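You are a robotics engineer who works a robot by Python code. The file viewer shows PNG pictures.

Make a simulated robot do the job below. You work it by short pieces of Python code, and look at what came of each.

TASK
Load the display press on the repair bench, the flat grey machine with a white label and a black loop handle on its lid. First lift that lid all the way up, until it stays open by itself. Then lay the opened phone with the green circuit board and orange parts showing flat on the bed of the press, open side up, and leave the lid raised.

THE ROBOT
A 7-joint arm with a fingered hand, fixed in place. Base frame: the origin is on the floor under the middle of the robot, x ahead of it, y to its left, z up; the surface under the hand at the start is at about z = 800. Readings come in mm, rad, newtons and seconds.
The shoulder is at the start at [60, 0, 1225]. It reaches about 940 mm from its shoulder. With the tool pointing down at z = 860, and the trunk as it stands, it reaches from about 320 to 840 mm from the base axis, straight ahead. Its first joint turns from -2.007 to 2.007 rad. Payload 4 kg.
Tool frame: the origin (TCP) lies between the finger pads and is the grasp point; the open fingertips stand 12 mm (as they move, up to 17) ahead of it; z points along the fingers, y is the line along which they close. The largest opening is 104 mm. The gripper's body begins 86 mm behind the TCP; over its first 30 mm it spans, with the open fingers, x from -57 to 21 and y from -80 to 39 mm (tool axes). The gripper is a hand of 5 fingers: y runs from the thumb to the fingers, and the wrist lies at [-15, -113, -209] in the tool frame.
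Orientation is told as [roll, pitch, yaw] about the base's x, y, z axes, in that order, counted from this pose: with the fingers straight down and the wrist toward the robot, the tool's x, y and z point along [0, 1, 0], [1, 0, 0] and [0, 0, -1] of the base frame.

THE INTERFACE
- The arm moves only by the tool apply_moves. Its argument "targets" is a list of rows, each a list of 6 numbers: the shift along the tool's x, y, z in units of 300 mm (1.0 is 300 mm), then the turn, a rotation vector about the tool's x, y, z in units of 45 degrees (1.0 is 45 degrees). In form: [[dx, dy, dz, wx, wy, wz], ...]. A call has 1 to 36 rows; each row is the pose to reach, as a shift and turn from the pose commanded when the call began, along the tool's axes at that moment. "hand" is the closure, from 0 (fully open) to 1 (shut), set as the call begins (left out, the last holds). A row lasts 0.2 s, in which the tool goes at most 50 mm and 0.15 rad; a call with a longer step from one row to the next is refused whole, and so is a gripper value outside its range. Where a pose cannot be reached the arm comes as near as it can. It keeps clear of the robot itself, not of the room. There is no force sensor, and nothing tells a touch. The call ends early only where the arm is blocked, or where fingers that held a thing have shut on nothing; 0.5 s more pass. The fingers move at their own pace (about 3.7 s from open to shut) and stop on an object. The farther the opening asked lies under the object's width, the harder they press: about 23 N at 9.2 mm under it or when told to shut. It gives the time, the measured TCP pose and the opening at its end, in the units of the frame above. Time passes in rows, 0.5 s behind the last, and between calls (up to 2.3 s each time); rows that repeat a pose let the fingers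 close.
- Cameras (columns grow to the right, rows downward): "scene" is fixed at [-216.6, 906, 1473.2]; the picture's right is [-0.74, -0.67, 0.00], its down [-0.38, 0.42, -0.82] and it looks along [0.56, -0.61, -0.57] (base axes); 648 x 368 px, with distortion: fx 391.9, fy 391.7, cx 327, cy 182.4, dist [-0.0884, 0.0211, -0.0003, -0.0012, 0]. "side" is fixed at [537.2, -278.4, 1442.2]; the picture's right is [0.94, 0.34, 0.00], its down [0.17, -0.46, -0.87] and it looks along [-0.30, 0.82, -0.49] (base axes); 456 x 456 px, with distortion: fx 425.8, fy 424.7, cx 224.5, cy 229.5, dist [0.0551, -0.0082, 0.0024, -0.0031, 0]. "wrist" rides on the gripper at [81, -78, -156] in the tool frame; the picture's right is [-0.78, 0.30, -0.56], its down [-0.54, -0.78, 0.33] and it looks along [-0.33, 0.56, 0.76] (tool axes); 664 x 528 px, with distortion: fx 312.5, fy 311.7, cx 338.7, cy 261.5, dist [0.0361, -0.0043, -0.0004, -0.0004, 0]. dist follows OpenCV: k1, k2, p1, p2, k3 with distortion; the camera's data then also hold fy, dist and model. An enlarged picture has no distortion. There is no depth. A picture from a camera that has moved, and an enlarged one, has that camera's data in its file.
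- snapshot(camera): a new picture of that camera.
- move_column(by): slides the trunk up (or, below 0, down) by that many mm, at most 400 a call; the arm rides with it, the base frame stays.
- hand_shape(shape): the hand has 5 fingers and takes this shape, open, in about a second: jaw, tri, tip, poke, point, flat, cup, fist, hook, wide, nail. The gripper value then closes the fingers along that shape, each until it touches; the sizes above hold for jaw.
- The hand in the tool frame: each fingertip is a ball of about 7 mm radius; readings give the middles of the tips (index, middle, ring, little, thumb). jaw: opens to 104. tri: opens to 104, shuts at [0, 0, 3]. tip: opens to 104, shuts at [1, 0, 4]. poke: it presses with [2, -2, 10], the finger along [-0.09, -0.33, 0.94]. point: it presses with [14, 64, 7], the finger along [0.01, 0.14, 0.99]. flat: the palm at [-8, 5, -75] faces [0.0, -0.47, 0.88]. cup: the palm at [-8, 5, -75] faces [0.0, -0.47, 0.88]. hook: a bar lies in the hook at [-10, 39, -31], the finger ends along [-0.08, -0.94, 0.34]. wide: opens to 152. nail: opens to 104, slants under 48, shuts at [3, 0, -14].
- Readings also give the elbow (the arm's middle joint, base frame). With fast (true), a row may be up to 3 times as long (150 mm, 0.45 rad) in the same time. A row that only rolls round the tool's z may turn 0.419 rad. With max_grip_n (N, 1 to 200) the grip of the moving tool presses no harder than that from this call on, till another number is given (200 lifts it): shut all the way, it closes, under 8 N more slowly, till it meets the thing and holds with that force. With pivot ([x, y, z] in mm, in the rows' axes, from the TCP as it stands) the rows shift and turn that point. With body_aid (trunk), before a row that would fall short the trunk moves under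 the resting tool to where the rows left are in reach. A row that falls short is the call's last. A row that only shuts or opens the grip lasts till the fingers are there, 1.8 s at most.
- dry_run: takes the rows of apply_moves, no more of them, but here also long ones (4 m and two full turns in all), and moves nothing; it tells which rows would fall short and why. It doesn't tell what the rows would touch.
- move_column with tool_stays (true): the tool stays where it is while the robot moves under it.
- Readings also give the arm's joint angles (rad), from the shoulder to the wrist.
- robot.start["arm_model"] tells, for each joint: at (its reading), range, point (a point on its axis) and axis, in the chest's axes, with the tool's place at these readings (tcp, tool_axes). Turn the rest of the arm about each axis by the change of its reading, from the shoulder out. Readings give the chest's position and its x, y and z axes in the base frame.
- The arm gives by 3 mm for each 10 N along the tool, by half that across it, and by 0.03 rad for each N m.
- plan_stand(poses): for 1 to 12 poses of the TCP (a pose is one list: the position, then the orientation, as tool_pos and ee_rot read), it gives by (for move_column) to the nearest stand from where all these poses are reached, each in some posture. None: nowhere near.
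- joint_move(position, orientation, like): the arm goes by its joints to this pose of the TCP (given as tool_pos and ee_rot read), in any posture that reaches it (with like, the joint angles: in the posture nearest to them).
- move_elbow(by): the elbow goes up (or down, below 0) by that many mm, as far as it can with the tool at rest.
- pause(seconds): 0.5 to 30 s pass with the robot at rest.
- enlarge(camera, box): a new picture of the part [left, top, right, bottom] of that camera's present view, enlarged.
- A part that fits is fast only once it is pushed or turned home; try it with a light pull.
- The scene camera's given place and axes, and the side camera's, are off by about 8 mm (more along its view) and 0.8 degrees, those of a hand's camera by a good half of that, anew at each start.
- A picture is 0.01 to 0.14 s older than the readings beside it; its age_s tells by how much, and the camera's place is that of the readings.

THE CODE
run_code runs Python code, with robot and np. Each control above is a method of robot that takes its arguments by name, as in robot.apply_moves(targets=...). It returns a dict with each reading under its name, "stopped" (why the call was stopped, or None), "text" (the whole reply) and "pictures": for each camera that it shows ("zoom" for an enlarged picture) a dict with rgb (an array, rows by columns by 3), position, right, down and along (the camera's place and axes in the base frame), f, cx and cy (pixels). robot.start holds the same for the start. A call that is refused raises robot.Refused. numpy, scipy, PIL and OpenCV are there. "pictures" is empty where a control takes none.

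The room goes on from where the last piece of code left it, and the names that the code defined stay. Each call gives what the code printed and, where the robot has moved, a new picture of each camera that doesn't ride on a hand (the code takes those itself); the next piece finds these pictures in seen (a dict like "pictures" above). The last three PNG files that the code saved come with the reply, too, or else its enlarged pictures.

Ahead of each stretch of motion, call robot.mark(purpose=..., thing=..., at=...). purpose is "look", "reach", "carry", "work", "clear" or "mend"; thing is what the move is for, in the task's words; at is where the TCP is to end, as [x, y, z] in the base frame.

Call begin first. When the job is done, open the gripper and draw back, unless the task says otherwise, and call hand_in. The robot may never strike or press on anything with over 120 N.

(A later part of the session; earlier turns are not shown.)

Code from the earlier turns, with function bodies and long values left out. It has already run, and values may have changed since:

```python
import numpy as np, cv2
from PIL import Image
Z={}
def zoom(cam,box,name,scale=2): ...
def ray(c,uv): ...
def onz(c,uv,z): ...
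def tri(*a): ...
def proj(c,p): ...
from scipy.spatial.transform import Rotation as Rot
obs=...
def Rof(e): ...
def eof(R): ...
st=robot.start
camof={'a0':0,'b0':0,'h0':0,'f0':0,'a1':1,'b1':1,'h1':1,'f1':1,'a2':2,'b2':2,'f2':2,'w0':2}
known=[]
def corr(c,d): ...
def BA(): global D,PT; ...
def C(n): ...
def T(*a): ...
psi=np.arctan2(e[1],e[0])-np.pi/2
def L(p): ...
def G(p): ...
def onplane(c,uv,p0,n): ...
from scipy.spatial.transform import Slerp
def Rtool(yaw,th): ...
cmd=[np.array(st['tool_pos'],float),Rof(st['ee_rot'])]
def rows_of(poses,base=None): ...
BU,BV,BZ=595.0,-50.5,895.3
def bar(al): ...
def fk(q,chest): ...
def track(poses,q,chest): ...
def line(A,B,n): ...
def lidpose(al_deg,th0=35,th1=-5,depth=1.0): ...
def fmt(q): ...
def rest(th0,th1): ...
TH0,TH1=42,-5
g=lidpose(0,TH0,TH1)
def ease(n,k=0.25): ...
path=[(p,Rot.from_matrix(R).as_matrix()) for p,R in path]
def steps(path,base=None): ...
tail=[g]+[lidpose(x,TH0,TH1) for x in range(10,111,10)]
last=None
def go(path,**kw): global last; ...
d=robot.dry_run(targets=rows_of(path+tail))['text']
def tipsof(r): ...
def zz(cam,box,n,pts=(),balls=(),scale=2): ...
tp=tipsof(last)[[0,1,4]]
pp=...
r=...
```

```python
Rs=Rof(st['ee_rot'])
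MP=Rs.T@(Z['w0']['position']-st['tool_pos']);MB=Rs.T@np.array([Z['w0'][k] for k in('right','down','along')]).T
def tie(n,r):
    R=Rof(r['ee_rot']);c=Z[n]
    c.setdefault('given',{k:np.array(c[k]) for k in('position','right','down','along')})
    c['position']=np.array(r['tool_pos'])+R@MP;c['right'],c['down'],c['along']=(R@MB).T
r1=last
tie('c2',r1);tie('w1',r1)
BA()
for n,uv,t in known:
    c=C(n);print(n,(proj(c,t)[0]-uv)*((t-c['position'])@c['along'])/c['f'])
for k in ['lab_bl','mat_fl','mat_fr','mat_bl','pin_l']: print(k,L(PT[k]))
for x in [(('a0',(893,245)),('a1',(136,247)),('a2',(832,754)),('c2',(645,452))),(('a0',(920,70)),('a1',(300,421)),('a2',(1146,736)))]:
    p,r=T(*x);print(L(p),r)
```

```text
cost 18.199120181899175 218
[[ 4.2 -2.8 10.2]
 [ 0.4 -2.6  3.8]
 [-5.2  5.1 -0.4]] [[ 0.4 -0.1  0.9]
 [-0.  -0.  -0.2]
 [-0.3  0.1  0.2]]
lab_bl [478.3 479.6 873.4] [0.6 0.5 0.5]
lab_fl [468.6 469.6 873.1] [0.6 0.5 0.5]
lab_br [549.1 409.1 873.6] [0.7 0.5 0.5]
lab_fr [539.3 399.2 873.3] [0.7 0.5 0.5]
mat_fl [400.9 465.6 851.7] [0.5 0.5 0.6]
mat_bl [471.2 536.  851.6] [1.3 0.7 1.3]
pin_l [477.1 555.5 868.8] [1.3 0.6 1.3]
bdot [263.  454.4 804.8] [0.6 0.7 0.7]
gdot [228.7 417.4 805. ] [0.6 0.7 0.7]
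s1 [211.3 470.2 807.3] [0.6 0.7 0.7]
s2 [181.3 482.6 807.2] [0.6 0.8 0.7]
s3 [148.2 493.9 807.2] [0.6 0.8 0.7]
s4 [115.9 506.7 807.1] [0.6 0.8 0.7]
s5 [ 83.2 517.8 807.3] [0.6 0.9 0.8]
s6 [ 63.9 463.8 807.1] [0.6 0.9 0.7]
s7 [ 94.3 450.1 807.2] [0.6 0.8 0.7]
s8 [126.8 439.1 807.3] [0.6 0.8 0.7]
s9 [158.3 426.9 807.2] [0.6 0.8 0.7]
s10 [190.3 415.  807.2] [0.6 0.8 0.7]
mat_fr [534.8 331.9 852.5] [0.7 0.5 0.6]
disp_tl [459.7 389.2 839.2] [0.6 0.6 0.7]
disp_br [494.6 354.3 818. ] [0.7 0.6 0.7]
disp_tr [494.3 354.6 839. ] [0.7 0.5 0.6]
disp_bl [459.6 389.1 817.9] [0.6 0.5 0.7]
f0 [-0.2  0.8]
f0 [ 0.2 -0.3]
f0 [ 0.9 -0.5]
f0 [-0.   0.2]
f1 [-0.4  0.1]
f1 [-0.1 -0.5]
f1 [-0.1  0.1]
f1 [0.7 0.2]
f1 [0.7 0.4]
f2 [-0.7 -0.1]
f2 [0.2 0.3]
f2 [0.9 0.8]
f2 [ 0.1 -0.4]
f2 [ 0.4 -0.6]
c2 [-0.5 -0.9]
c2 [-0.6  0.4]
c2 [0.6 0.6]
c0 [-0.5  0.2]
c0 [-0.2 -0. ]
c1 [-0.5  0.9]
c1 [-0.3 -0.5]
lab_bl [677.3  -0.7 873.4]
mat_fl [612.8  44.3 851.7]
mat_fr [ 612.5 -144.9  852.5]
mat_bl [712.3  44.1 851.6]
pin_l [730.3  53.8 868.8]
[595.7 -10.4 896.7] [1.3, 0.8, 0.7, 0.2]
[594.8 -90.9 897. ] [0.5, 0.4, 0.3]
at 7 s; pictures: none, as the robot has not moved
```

```python
HU,HZ=730.4,869.0; BU,BV,BZ=595.2,-50.6,896.9
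OFF=np.array(last['tool_pos'])-cmd[0]
def lidpose(al_deg,depth=-1.0):
    th=np.radians(TH0+(TH1-TH0)*al_deg/105);R=Rtool(psi,th)
    return G(bar(np.radians(al_deg)))+R@np.array([0,0,depth])-0.7*OFF,R
def eline(A,B,n,k=.3):
    sl=Slerp([0,1],Rot.from_matrix([A[1],B[1]]))
    return [(A[0]+(B[0]-A[0])*s,sl(min(s,1)).as_matrix()) for s in ease(n,k)]
g=lidpose(0)
robot.mark(purpose='reach',thing='black loop handle on the lid of the display press',at=[float(x) for x in g[0]])
go(eline(cmd,g,6),hand=0.74)
if not last['stopped'] and np.linalg.norm(np.array(last['tool_pos'])-g[0])<3:
    go([g],hand=1.0,max_grip_n=8)
_zz=zz
def zz(cam,box,n,pts=(),balls=(),scale=2):
    zoom(cam,box,n,scale);camof[n]={'scene':0,'side':1,'wrist':2}[cam]
    if cam=='wrist': tie(n,last)
    c=C(n);im=Z[n]['rgb'].copy()
    for p in pts:
        uv=proj(c,p)[0];cv2.drawMarker(im,tuple(int(round(x)) for x in uv),(0,255,0),cv2.MARKER_CROSS,11,1)
    for t in balls:
        uv=proj(c,t)[0];r=7*c['f']/((t-c['position'])@c['along'])
        cv2.circle(im,tuple(int(round(x)) for x in uv),int(r),(255,0,0),1)
    Image.fromarray(im).save(n+'.png')
    if len(pts): print(n,proj(c,np.array(pts)).round().tolist())
    if len(balls): print(n,'balls',proj(c,np.array(balls)).round().tolist())
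tp=tipsof(last)[[0,1,4]];print([L(t) for t in tp])
zz('wrist',[260,230,420,380],'d2',[G(bar(0))],tp)
zz('scene',[235,155,315,215],'d0',[G(bar(0))],tp)
zz('side',[265,280,345,350],'d1',[G(bar(0))],tp)
```

```text
time_s: 8.7
tool_pos: [454.6, 384.1, 897.6]
ee_rot: [-0.003, -0.733, 0.793]
gripper_width: 26.3
shape: tri
fingertips: [[9.1, 21.1, 3.7], [-9.4, 20.1, 4.3], [-24.5, -6.8, -55.7], [-37.2, -7.6, -62.4], [-0.5, -21.1, 3.2]]
joint angles: [-1.251, 1.424, -0.531, 1.894, 0.223, -1.372, 0.553]
elbow: [165.6, 325.9, 1278.6]
joints allow a turn about the tool's z of: [5.411, -1.745]
trunk travel left (down, up): [-805.0, 185.0]
chest position: [1.1, 3.1, 1224.8]
chest axes: [[1.0, 0.0, -0.0009], [0.0, 1.0, -0.0022], [0.0009, 0.0022, 1.0]]
L [592.9 -51.2 897.6] err(L) [-0.8 -0.4  0.3] rot err deg [ 0.   0.  -0.2]
time_s: 10.5
tool_pos: [455.9, 385.3, 896.9]
ee_rot: [-0.004, -0.733, 0.793]
gripper_width: 5.2
shape: tri
fingertips: [[9.1, 11.0, 3.5], [-7.9, 9.2, 4.6], [-23.4, -7.1, -62.0], [-36.4, -7.1, -68.1], [0.2, -9.8, 2.9]]
joint angles: [-1.25, 1.426, -0.531, 1.89, 0.223, -1.37, 0.553]
elbow: [171.6, 326.7, 1279.0]
joints allow a turn about the tool's z of: [5.411, -1.745]
trunk travel left (down, up): [-805.0, 185.0]
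chest position: [1.4, 3.4, 1224.8]
chest axes: [[1.0, 0.0, -0.0012], [0.0, 1.0, -0.0024], [0.0012, 0.0024, 1.0]]
L [594.7 -51.3 896.9] err(L) [ 0.9 -0.5 -0.4] rot err deg [ 0.  -0.  -0.2]
[array([605.2, -42.2, 901.6]), array([604.6, -59.2, 899.7]), array([589.4, -51.1, 888.2])]
d2 [[694.0, 545.0]]
d2 balls [[635.0, 405.0], [767.0, 517.0], [647.0, 657.0]]
d0 [[582.0, 407.0]]
d0 balls [[529.0, 413.0], [539.0, 375.0], [615.0, 438.0]]
d1 [[407.0, 418.0]]
d1 balls [[431.0, 351.0], [484.0, 420.0], [376.0, 469.0]]
at 11 s; pictures: scene, side, d2.png, d0.png, d1.png
```

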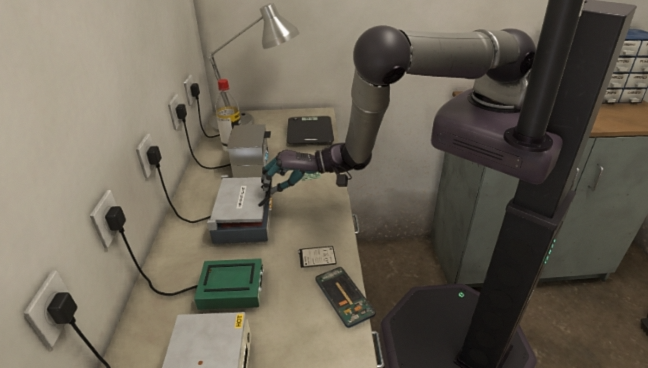

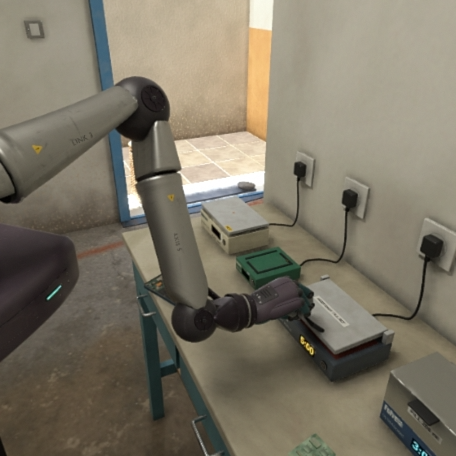

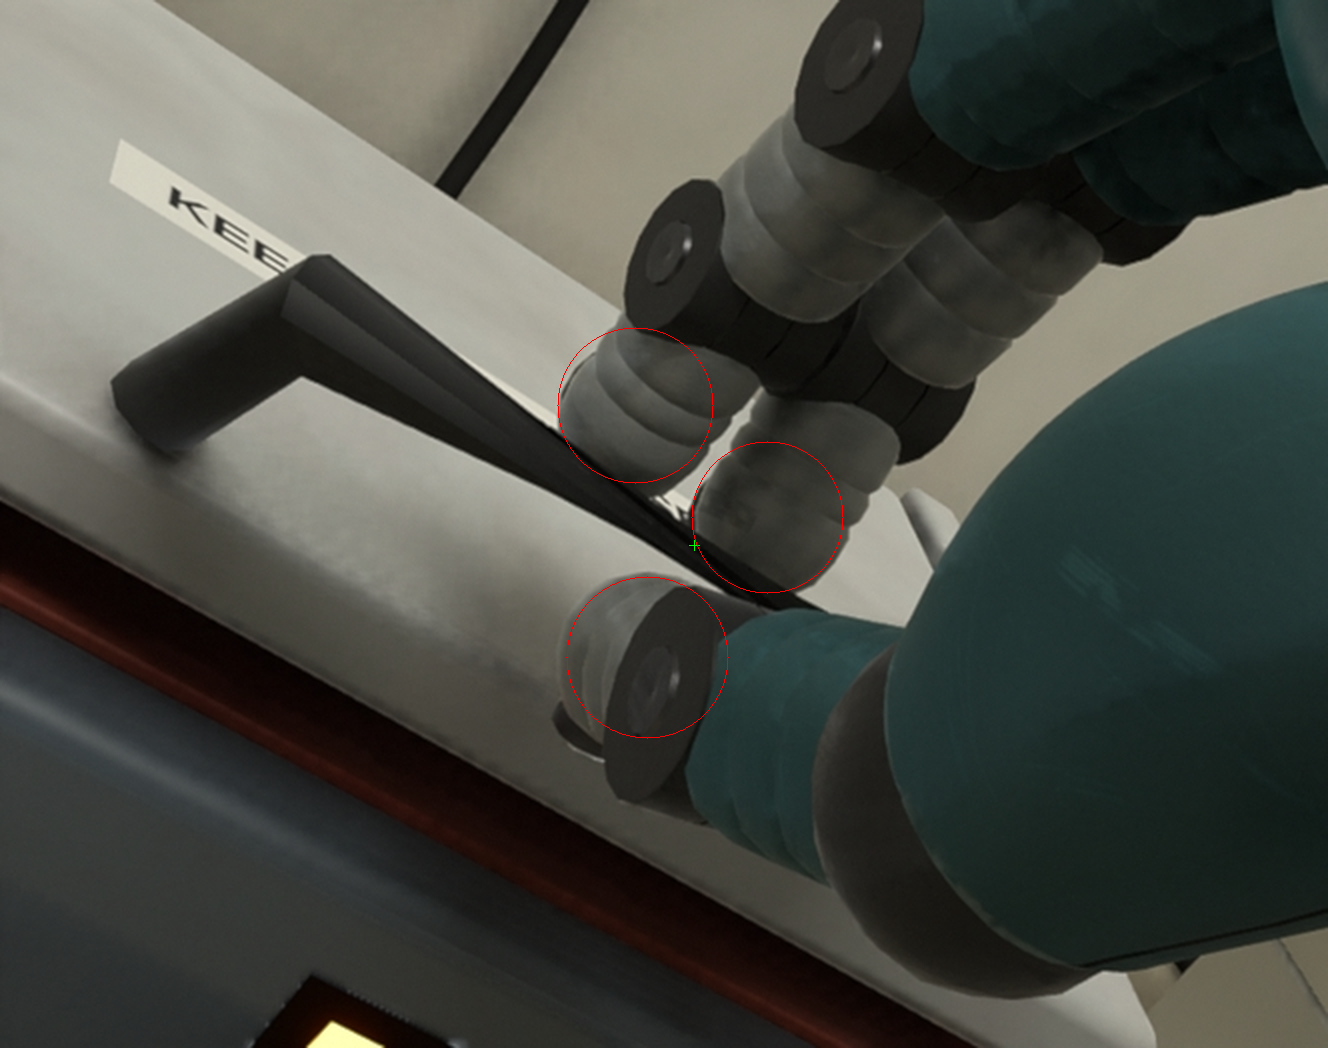

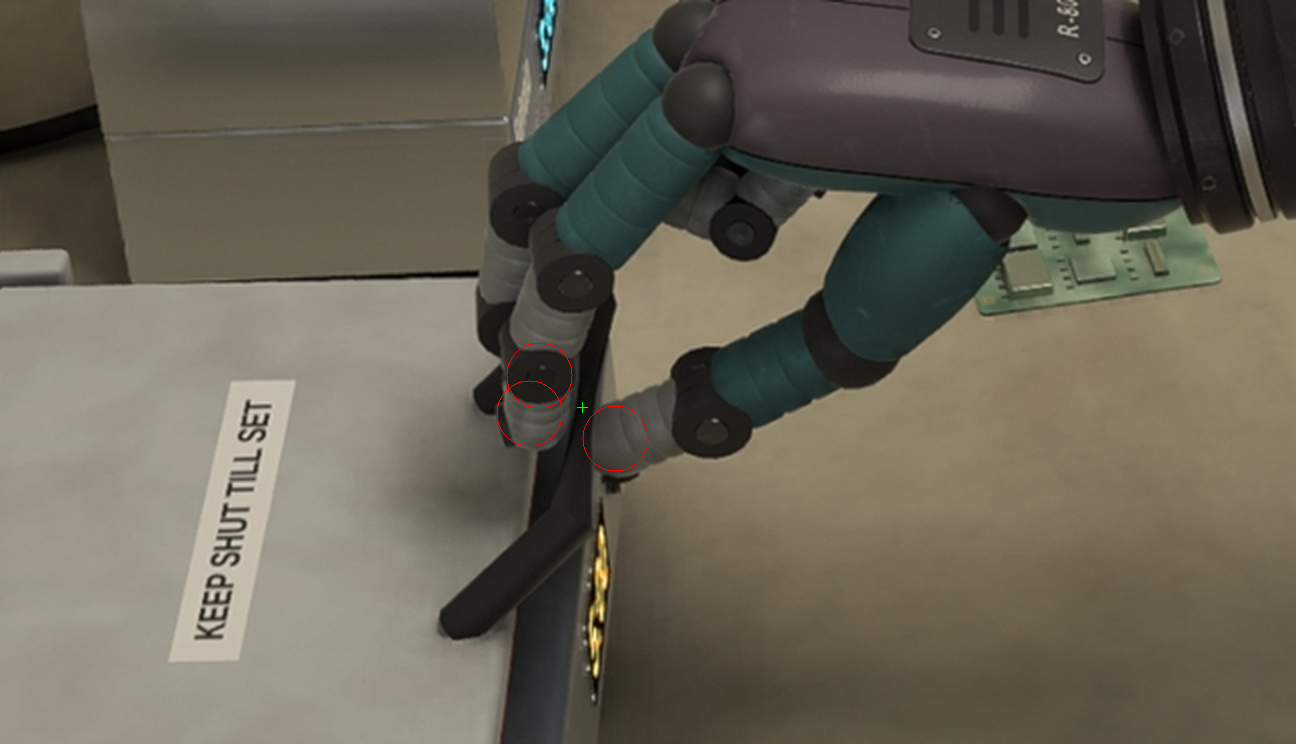

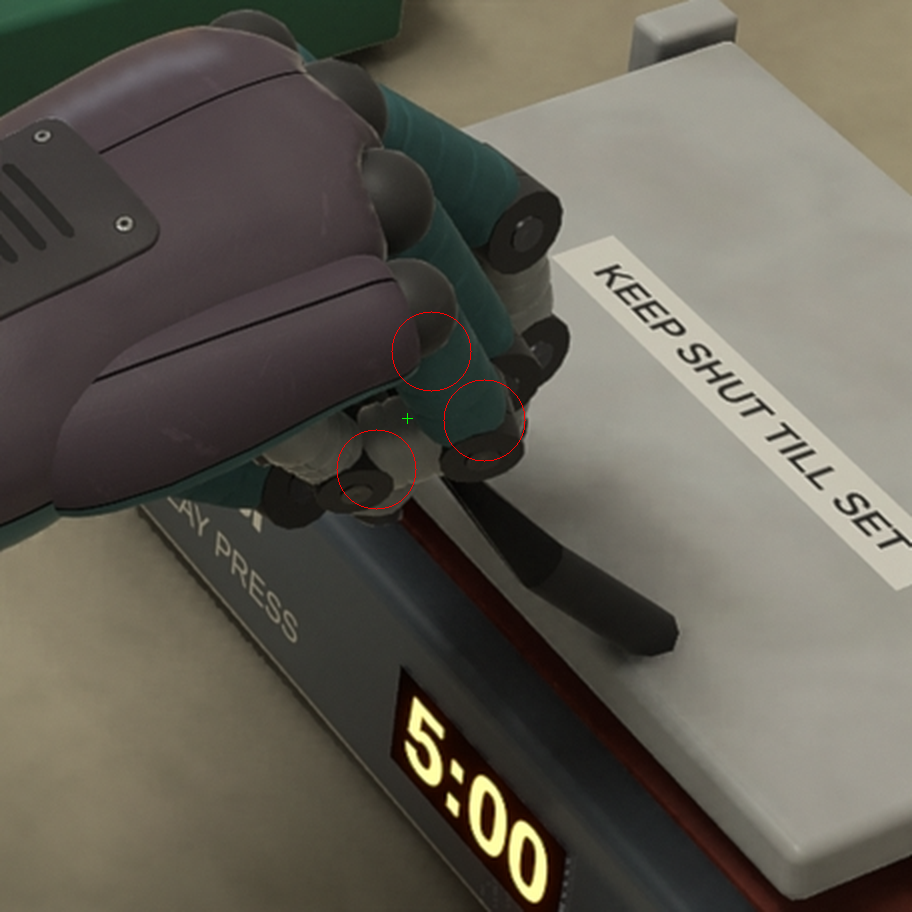

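```python
A1=94
arc=[lidpose(A1*s) for s in ease(20,.2)]
print(steps(arc));d=robot.dry_run(targets=rows_of(arc))['text'];print(d)
def lidpt(p,al):
    l=L(p);du,dz=l[0]-HU,l[2]-HZ;c,s=np.cos(np.radians(al)),np.sin(np.radians(al))
    return G([HU+du*c+dz*s,l[1],HZ-du*s+dz*c])
LP=[G([BU,-10.4,BZ]),G([BU,-90.9,BZ]),G([611,40,873]),G([611,-141,873]),G([611,40,864]),G([611,-141,864])]
def lidlook(al):
    tp=tipsof(last)[[0,1,4]];print([L(t) for t in tp]);pp=[lidpt(p,al) for p in LP]+[PT['mat_fl'],PT['mat_bl'],PT['mat_fr'],PT['pin_l']]
    zz('wrist',[140,150,500,500],'e2',pp,tp)
    zz('scene',[165,130,285,250],'e0',pp,tp)
    zz('side',[270,200,440,390],'e1',pp,tp)
if d.startswith('every'):
    robot.mark(purpose='work',thing='lid of the display press',at=[float(x) for x in arc[-1][0]])
    go(arc);lidlook(A1)
```

```text
(np.float64(13.262524917755412), 0.04288072590390333)
every row is in reach
fingertips at the last pose, as now bent (base frame): [[578.0, 521.0, 999.0], [589.0, 508.0, 999.0], [590.0, 485.0, 1065.0], [597.0, 476.0, 1071.0], [570.0, 500.0, 1000.0]]
time_s: 15.3
tool_pos: [577.1, 505.6, 1002.5]
ee_rot: [0.004, 0.003, 0.789]
gripper_width: 2.3
shape: tri
fingertips: [[8.2, 8.2, 4.1], [-7.7, 6.9, 4.4], [-25.0, -4.0, -65.1], [-36.6, -5.5, -71.0], [2.8, -10.5, 2.7]]
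joint angles: [-0.417, 1.178, 0.705, 1.042, -1.054, 0.543, 0.525]
elbow: [353.6, 130.6, 1359.1]
joints allow a turn about the tool's z of: [1.396, -1.047]
trunk travel left (down, up): [-805.0, 185.0]
chest position: [3.2, 2.9, 1224.8]
chest axes: [[1.0, 0.0, -0.0023], [0.0, 1.0, -0.0027], [0.0023, 0.0027, 1.0]]
L [ 765.5  -52.3 1002.5] err(L) [-1.4 -1.5 -0.1] rot err deg [ 0.1  0.2 -0.1]
[array([773.6, -44.1, 998.4]), array([772.4, -60. , 998. ]), array([755. , -49.5, 999.8])]
e2 [[568.0, 363.0], [878.0, 558.0], [222.0, 350.0], [971.0, 764.0], [190.0, 393.0], [967.0, 805.0], [-280.0, 1067.0], [59.0, 602.0], [522.0, 1264.0], [70.0, 511.0]]
e2 balls [[708.0, 431.0], [764.0, 474.0], [704.0, 522.0]]
e0 [[438.0, 211.0], [484.0, 109.0], [482.0, 313.0], [575.0, 79.0], [507.0, 310.0], [596.0, 77.0], [878.0, 589.0], [626.0, 600.0], [913.0, 322.0], [568.0, 585.0]]
e0 balls [[444.0, 175.0], [457.0, 155.0], [495.0, 163.0]]
e1 [[506.0, 178.0], [645.0, 271.0], [379.0, 166.0], [686.0, 384.0], [363.0, 169.0], [668.0, 389.0], [103.0, 481.0], [283.0, 425.0], [365.0, 763.0], [306.0, 375.0]]
e1 balls [[571.0, 220.0], [596.0, 240.0], [546.0, 233.0]]
at 15 s; pictures: scene, side, e2.png, e0.png, e1.png
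```

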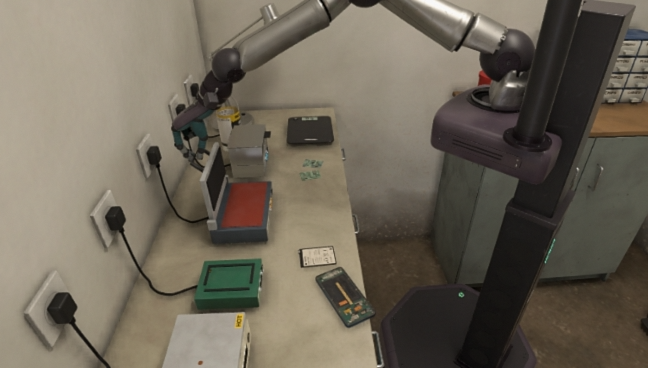

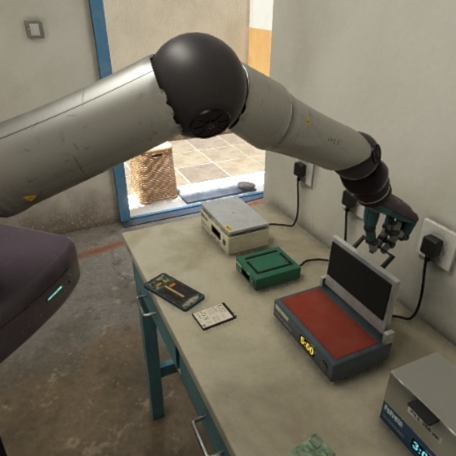

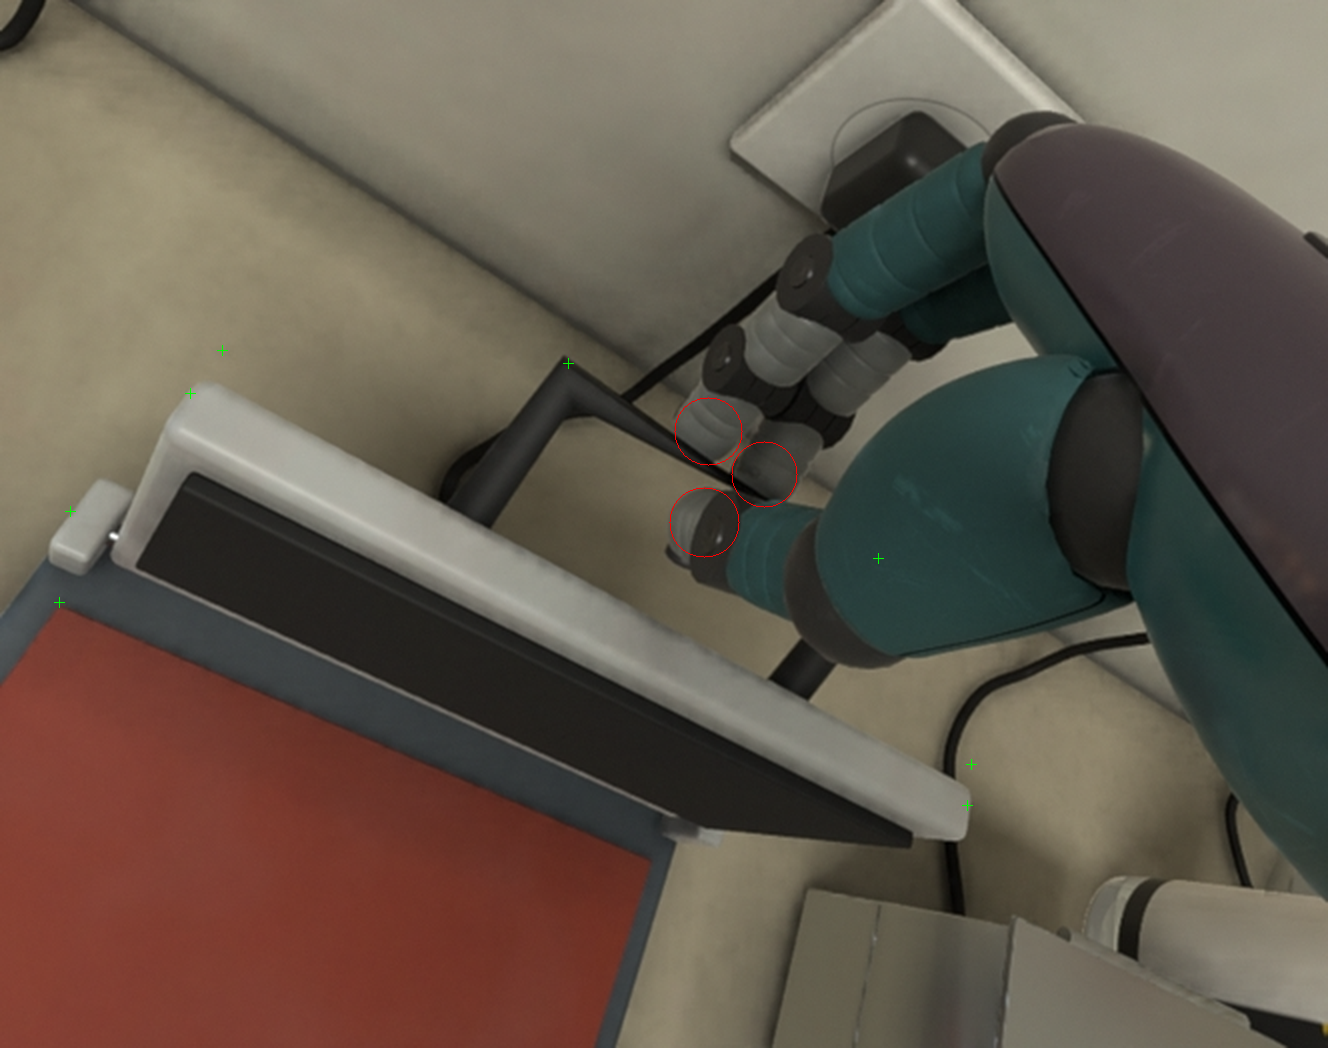

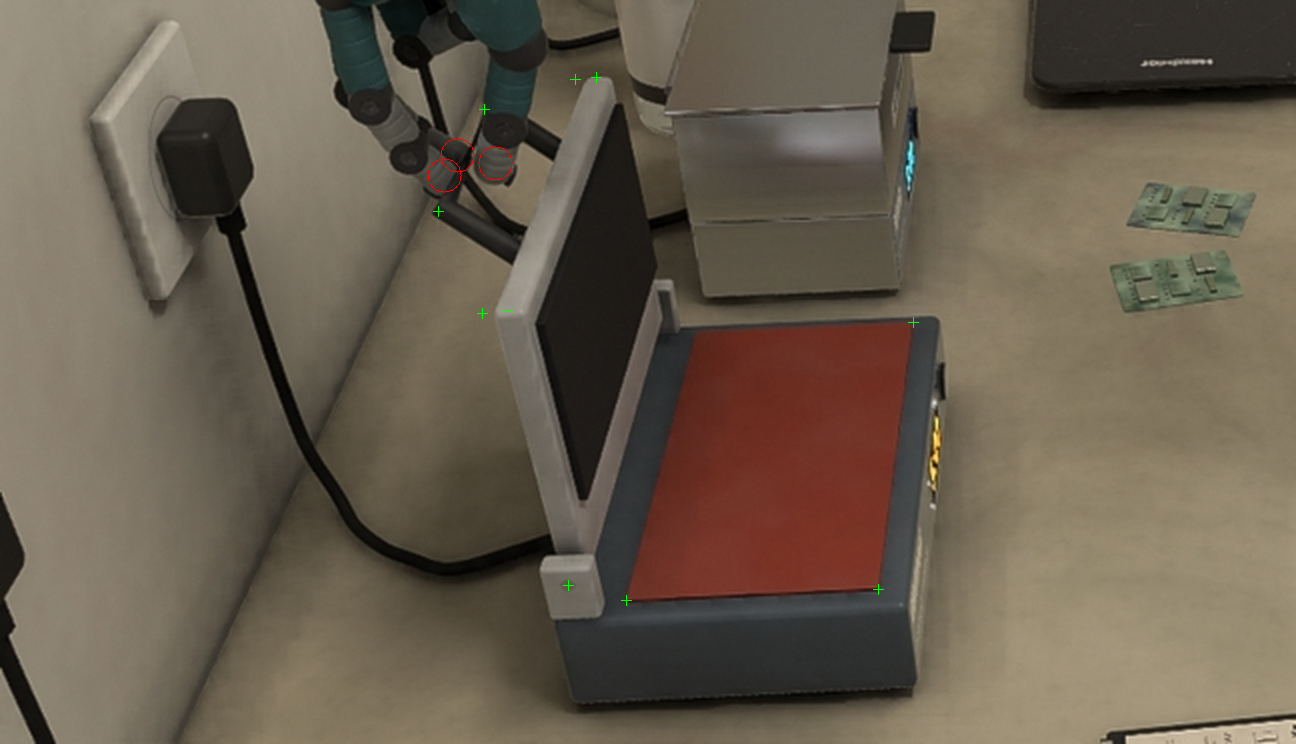

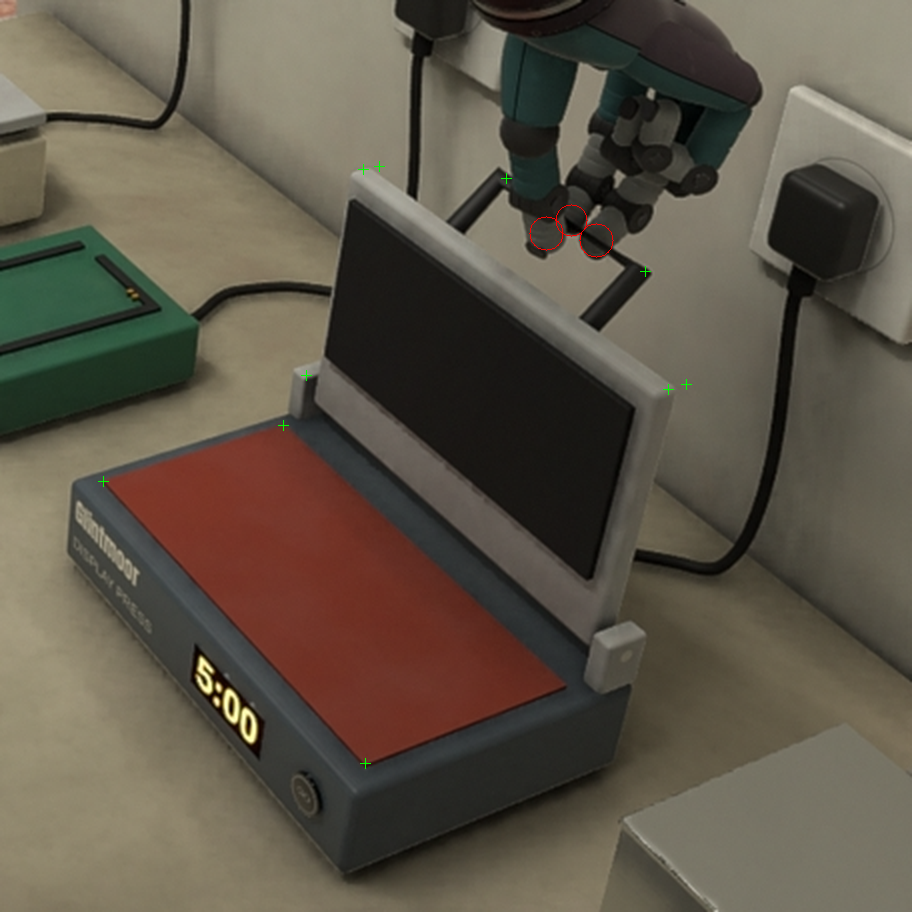

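```python
pad=[T(('e0',(542,325)),('e1',(349,201)),('e2',(183,487))),T(('e0',(621,104)),('e1',(629,409)),('e2',(911,848))),T(('e0',(586,498)),('e1',(325,358)),('e2',(137,568))),T(('e0',(658,266)),('e1',(588,579)))]
for p,r in pad: print(L(p),r)
l=[L(p) for p,r in pad]
print('tilt',np.degrees(np.arctan2(l[0][0]-l[2][0],l[0][2]-l[2][2])),np.degrees(np.arctan2(l[1][0]-l[3][0],l[1][2]-l[3][2])))
for x in [(('e0',(447,205)),('e1',(501,179)),('e2',(570,385))),(('e0',(497,108)),('e1',(637,273)))]:
    p,r=T(*x);q=L(p);print(q,r,np.degrees(np.arctan2(q[2]-HZ,HU-q[0])-np.arctan2(BZ-HZ,HU-BU)),np.hypot(q[0]-HU,q[2]-HZ))
print(bar(np.radians(94)))
PAD=[p for p,r in pad]
```

```text
[723.4  33.7 977.5] [0.9, 0.5, 1.0]
[ 723.  -135.2  978.5] [1.1, 0.3, 1.1]
[721.7  32.9 894.8] [1.0, 0.2, 0.8]
[ 721.8 -135.2  895.5] [0.5, 0.5]
tilt 1.1672513258598947 0.8520188954921495
[ 763.6  -12.  1003.4] [0.6, 0.2, 0.5] 92.23356882200463 138.46550245818406
[ 762.8  -91.  1002.2] [0.4, 0.4] 92.02398628546077 137.12498492486978
[ 767.7  -50.6 1001.9]
at 15 s; pictures: none, as the robot has not moved
```

```python
def padfit(n,guess):
    # lid angle from the dark pad's outline in a fixed camera's enlarged picture
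    from scipy.ndimage import map_coordinates
    im=Z[n]['rgb'].astype(float).mean(2);c=C(n);best=[]
    for al in np.arange(guess-15,guess+15,.1):
        q=[lidpt(p,al-91) for p in PAD];uv=proj(c,np.array(q));cen=uv.mean(0);s=0
        for i,j in((1,3),):
            t=np.linspace(.05,.9,30)[:,None];pts=uv[i]+(uv[j]-uv[i])*t;d=uv[j]-uv[i];nn=np.array([d[1],-d[0]]);nn/=np.linalg.norm(nn)
            if nn@(pts[0]-cen)<0: nn=-nn
            s+=(np.minimum(map_coordinates(im,(pts+2*nn).T[::-1],order=1),100)-np.minimum(map_coordinates(im,(pts-2*nn).T[::-1],order=1),100)).mean()
        best.append((s,al))
    return max(best)
print(padfit('e0',91))
def lidlook(al):
    tp=tipsof(last)[[0,1,4]];print([L(t) for t in tp]);pp=[lidpt(p,al-91) for p in PAD]+[PT['mat_fl'],PT['mat_bl'],PT['mat_fr'],PT['pin_l']]
    zz('wrist',[140,150,500,500],'g2',pp,tp)
    zz('scene',[165,130,285,250],'g0',pp,tp)
    zz('side',[270,200,440,390],'g1',pp,tp)
    print('lid angle',padfit('g0',al))
A0,A1=94,100
arc=[lidpose(A0+(A1-A0)*s) for s in ease(4,.3)]
robot.mark(purpose='work',thing='lid of the display press',at=[float(x) for x in arc[-1][0]])
go(arc);lidlook(97)
```

```text
(np.float64(44.86226665528232), np.float64(91.19999999999914))
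time_s: 16.6
tool_pos: [587.3, 514.9, 997.0]
ee_rot: [0.008, 0.05, 0.79]
gripper_width: 1.0
shape: tri
fingertips: [[8.6, 9.3, 4.3], [-9.4, 8.0, 4.7], [-25.0, -4.0, -65.1], [-36.6, -5.5, -71.0], [0.6, -11.0, 2.2]]
joint angles: [-0.445, 1.253, 0.756, 0.895, -1.002, 0.649, 0.412]
elbow: [360.8, 143.0, 1336.5]
joints allow a turn about the tool's z of: [1.222, -0.873]
trunk travel left (down, up): [-805.0, 185.0]
chest position: [3.1, 2.8, 1224.8]
chest axes: [[1.0, 0.0001, -0.0022], [-0.0001, 1.0, -0.0026], [0.0022, 0.0026, 1.0]]
L [779.3 -53.  997. ] err(L) [-1.4 -2.2 -1. ] rot err deg [ 0.1  0.5 -0.1]
[array([788.3, -44.3, 992.3]), array([787. , -62.3, 991.8]), array([768.2, -52.4, 995.4])]
g2 [[174.0, 483.0], [917.0, 851.0], [121.0, 586.0], [707.0, 848.0], [-308.0, 1103.0], [40.0, 626.0], [508.0, 1295.0], [49.0, 535.0]]
g2 balls [[707.0, 426.0], [771.0, 473.0], [714.0, 529.0]]
g0 [[513.0, 325.0], [596.0, 103.0], [581.0, 497.0], [650.0, 264.0], [878.0, 589.0], [626.0, 600.0], [913.0, 322.0], [568.0, 585.0]]
g0 balls [[410.0, 189.0], [425.0, 167.0], [465.0, 170.0]]
g1 [[371.0, 196.0], [653.0, 401.0], [330.0, 355.0], [593.0, 576.0], [103.0, 481.0], [283.0, 425.0], [365.0, 763.0], [306.0, 375.0]]
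g1 balls [[596.0, 225.0], [625.0, 247.0], [574.0, 239.0]]
lid angle (np.float64(52.95160369267534), np.float64(97.49999999999912))
at 17 s; pictures: scene, side, g2.png, g0.png, g1.png
```

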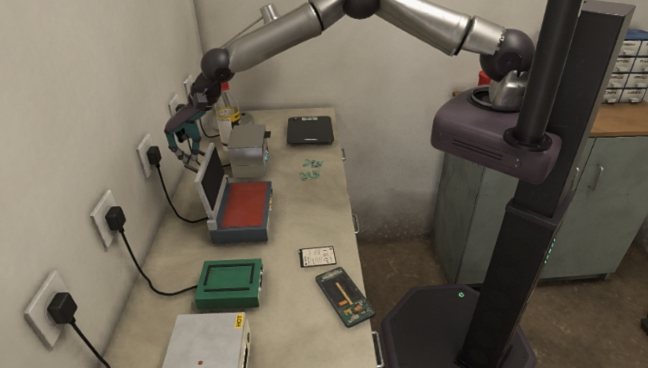

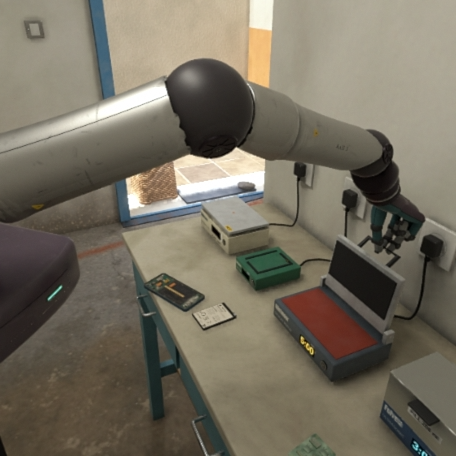

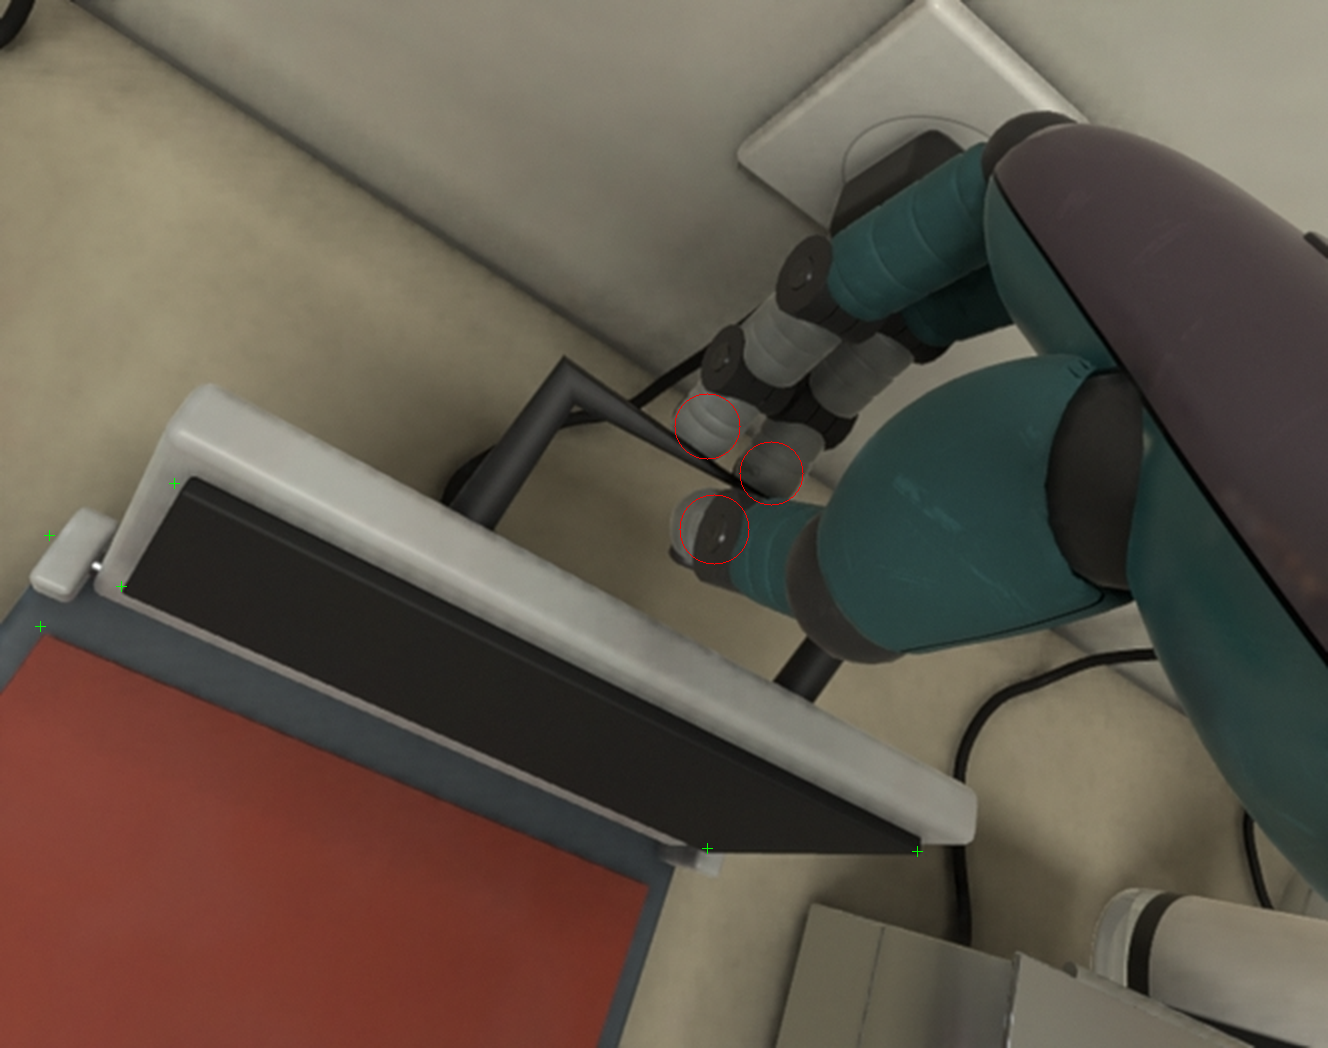

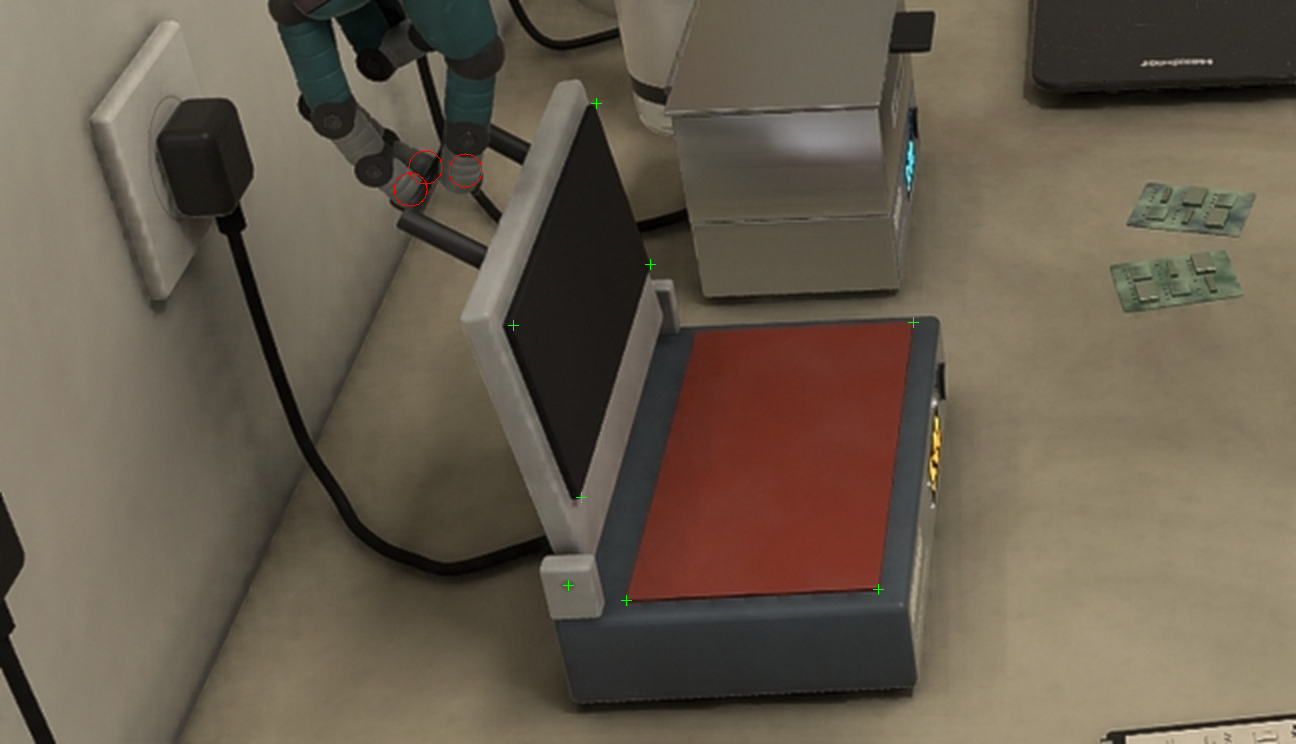

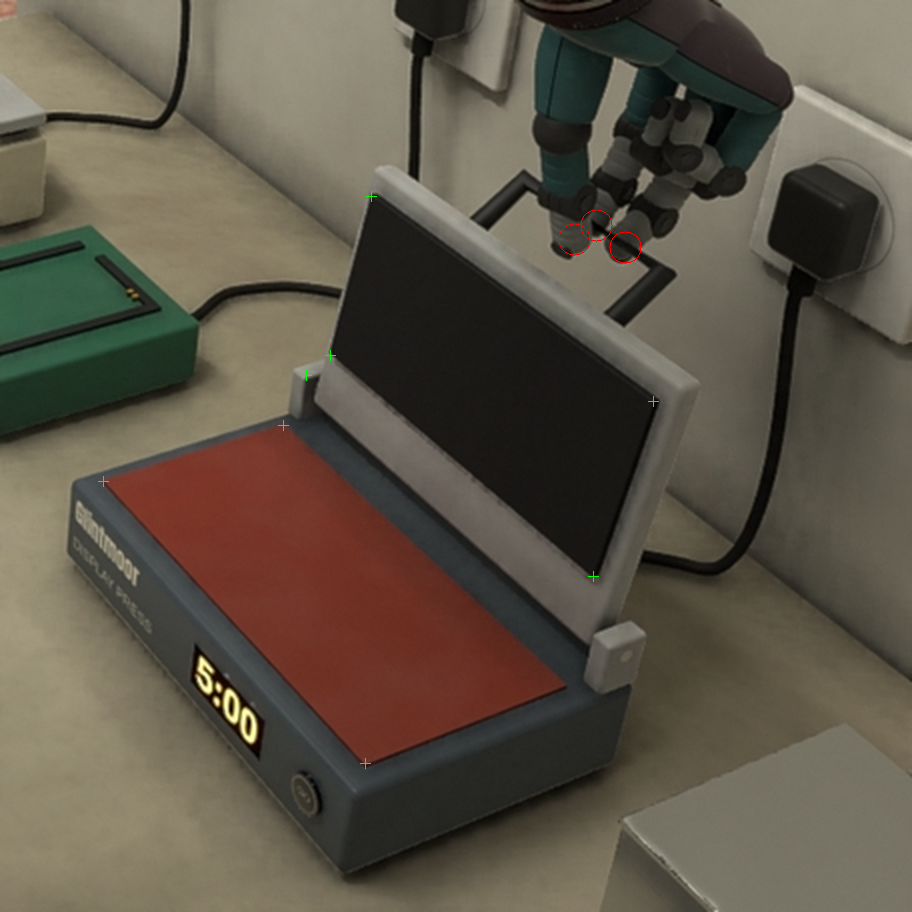

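```python
Rhold=cmd[1].copy()
def lidpose2(al): return G(bar(np.radians(al)))+Rhold@np.array([0,0,-1.])-0.7*OFF,Rhold
A0,A1=100,107
arc=[lidpose2(A0+(A1-A0)*s) for s in ease(4,.3)]
d=robot.dry_run(targets=rows_of(arc))['text'];print(d)
if d.startswith('every'):
    robot.mark(purpose='work',thing='lid of the display press',at=[float(x) for x in arc[-1][0]])
    go(arc,hand=0.77);lidlook(103)
```

```text
every row is in reach
fingertips at the last pose, as now bent (base frame): [[598.0, 540.0, 987.0], [610.0, 527.0, 986.0], [615.0, 509.0, 1056.0], [623.0, 500.0, 1062.0], [589.0, 520.0, 989.0]]
time_s: 18.5
tool_pos: [597.6, 528.5, 990.2]
ee_rot: [0.006, 0.047, 0.788]
gripper_width: 25.4
shape: tri
fingertips: [[9.8, 19.0, 3.9], [-9.0, 19.2, 3.3], [-25.2, -7.2, -56.3], [-35.8, -8.7, -61.7], [-0.4, -20.1, 2.7]]
joint angles: [-0.48, 1.311, 0.766, 0.784, -0.984, 0.675, 0.354]
elbow: [358.2, 156.0, 1318.5]
joints allow a turn about the tool's z of: [1.047, -0.698]
trunk travel left (down, up): [-805.0, 185.0]
chest position: [2.5, 3.0, 1224.1]
chest axes: [[1.0, 0.0, -0.002], [0.0, 1.0, -0.0022], [0.002, 0.0022, 1.0]]
L [796.2 -50.7 990.2] err(L) [ 0.3  0.1 -0.6] rot err deg [-0.1  0.3 -0. ]
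[array([815. , -40.9, 985.5]), array([815.2, -59.7, 985.9]), array([776. , -51.1, 988.4])]
g2 [[169.0, 516.0], [939.0, 885.0], [89.0, 652.0], [710.0, 911.0], [-391.0, 1237.0], [-2.0, 699.0], [496.0, 1402.0], [5.0, 604.0]]
g2 balls [[718.0, 384.0], [787.0, 427.0], [702.0, 575.0]]
g0 [[483.0, 329.0], [570.0, 106.0], [574.0, 496.0], [644.0, 264.0], [878.0, 589.0], [626.0, 600.0], [913.0, 322.0], [568.0, 585.0]]
g0 balls [[343.0, 212.0], [355.0, 186.0], [448.0, 188.0]]
g1 [[391.0, 193.0], [675.0, 396.0], [335.0, 353.0], [599.0, 573.0], [103.0, 481.0], [283.0, 425.0], [365.0, 763.0], [306.0, 375.0]]
g1 balls [[635.0, 221.0], [669.0, 241.0], [583.0, 247.0]]
lid angle (np.float64(58.431541224684814), np.float64(104.29999999999907))
at 19 s; pictures: scene, side, g2.png, g0.png, g1.png
```

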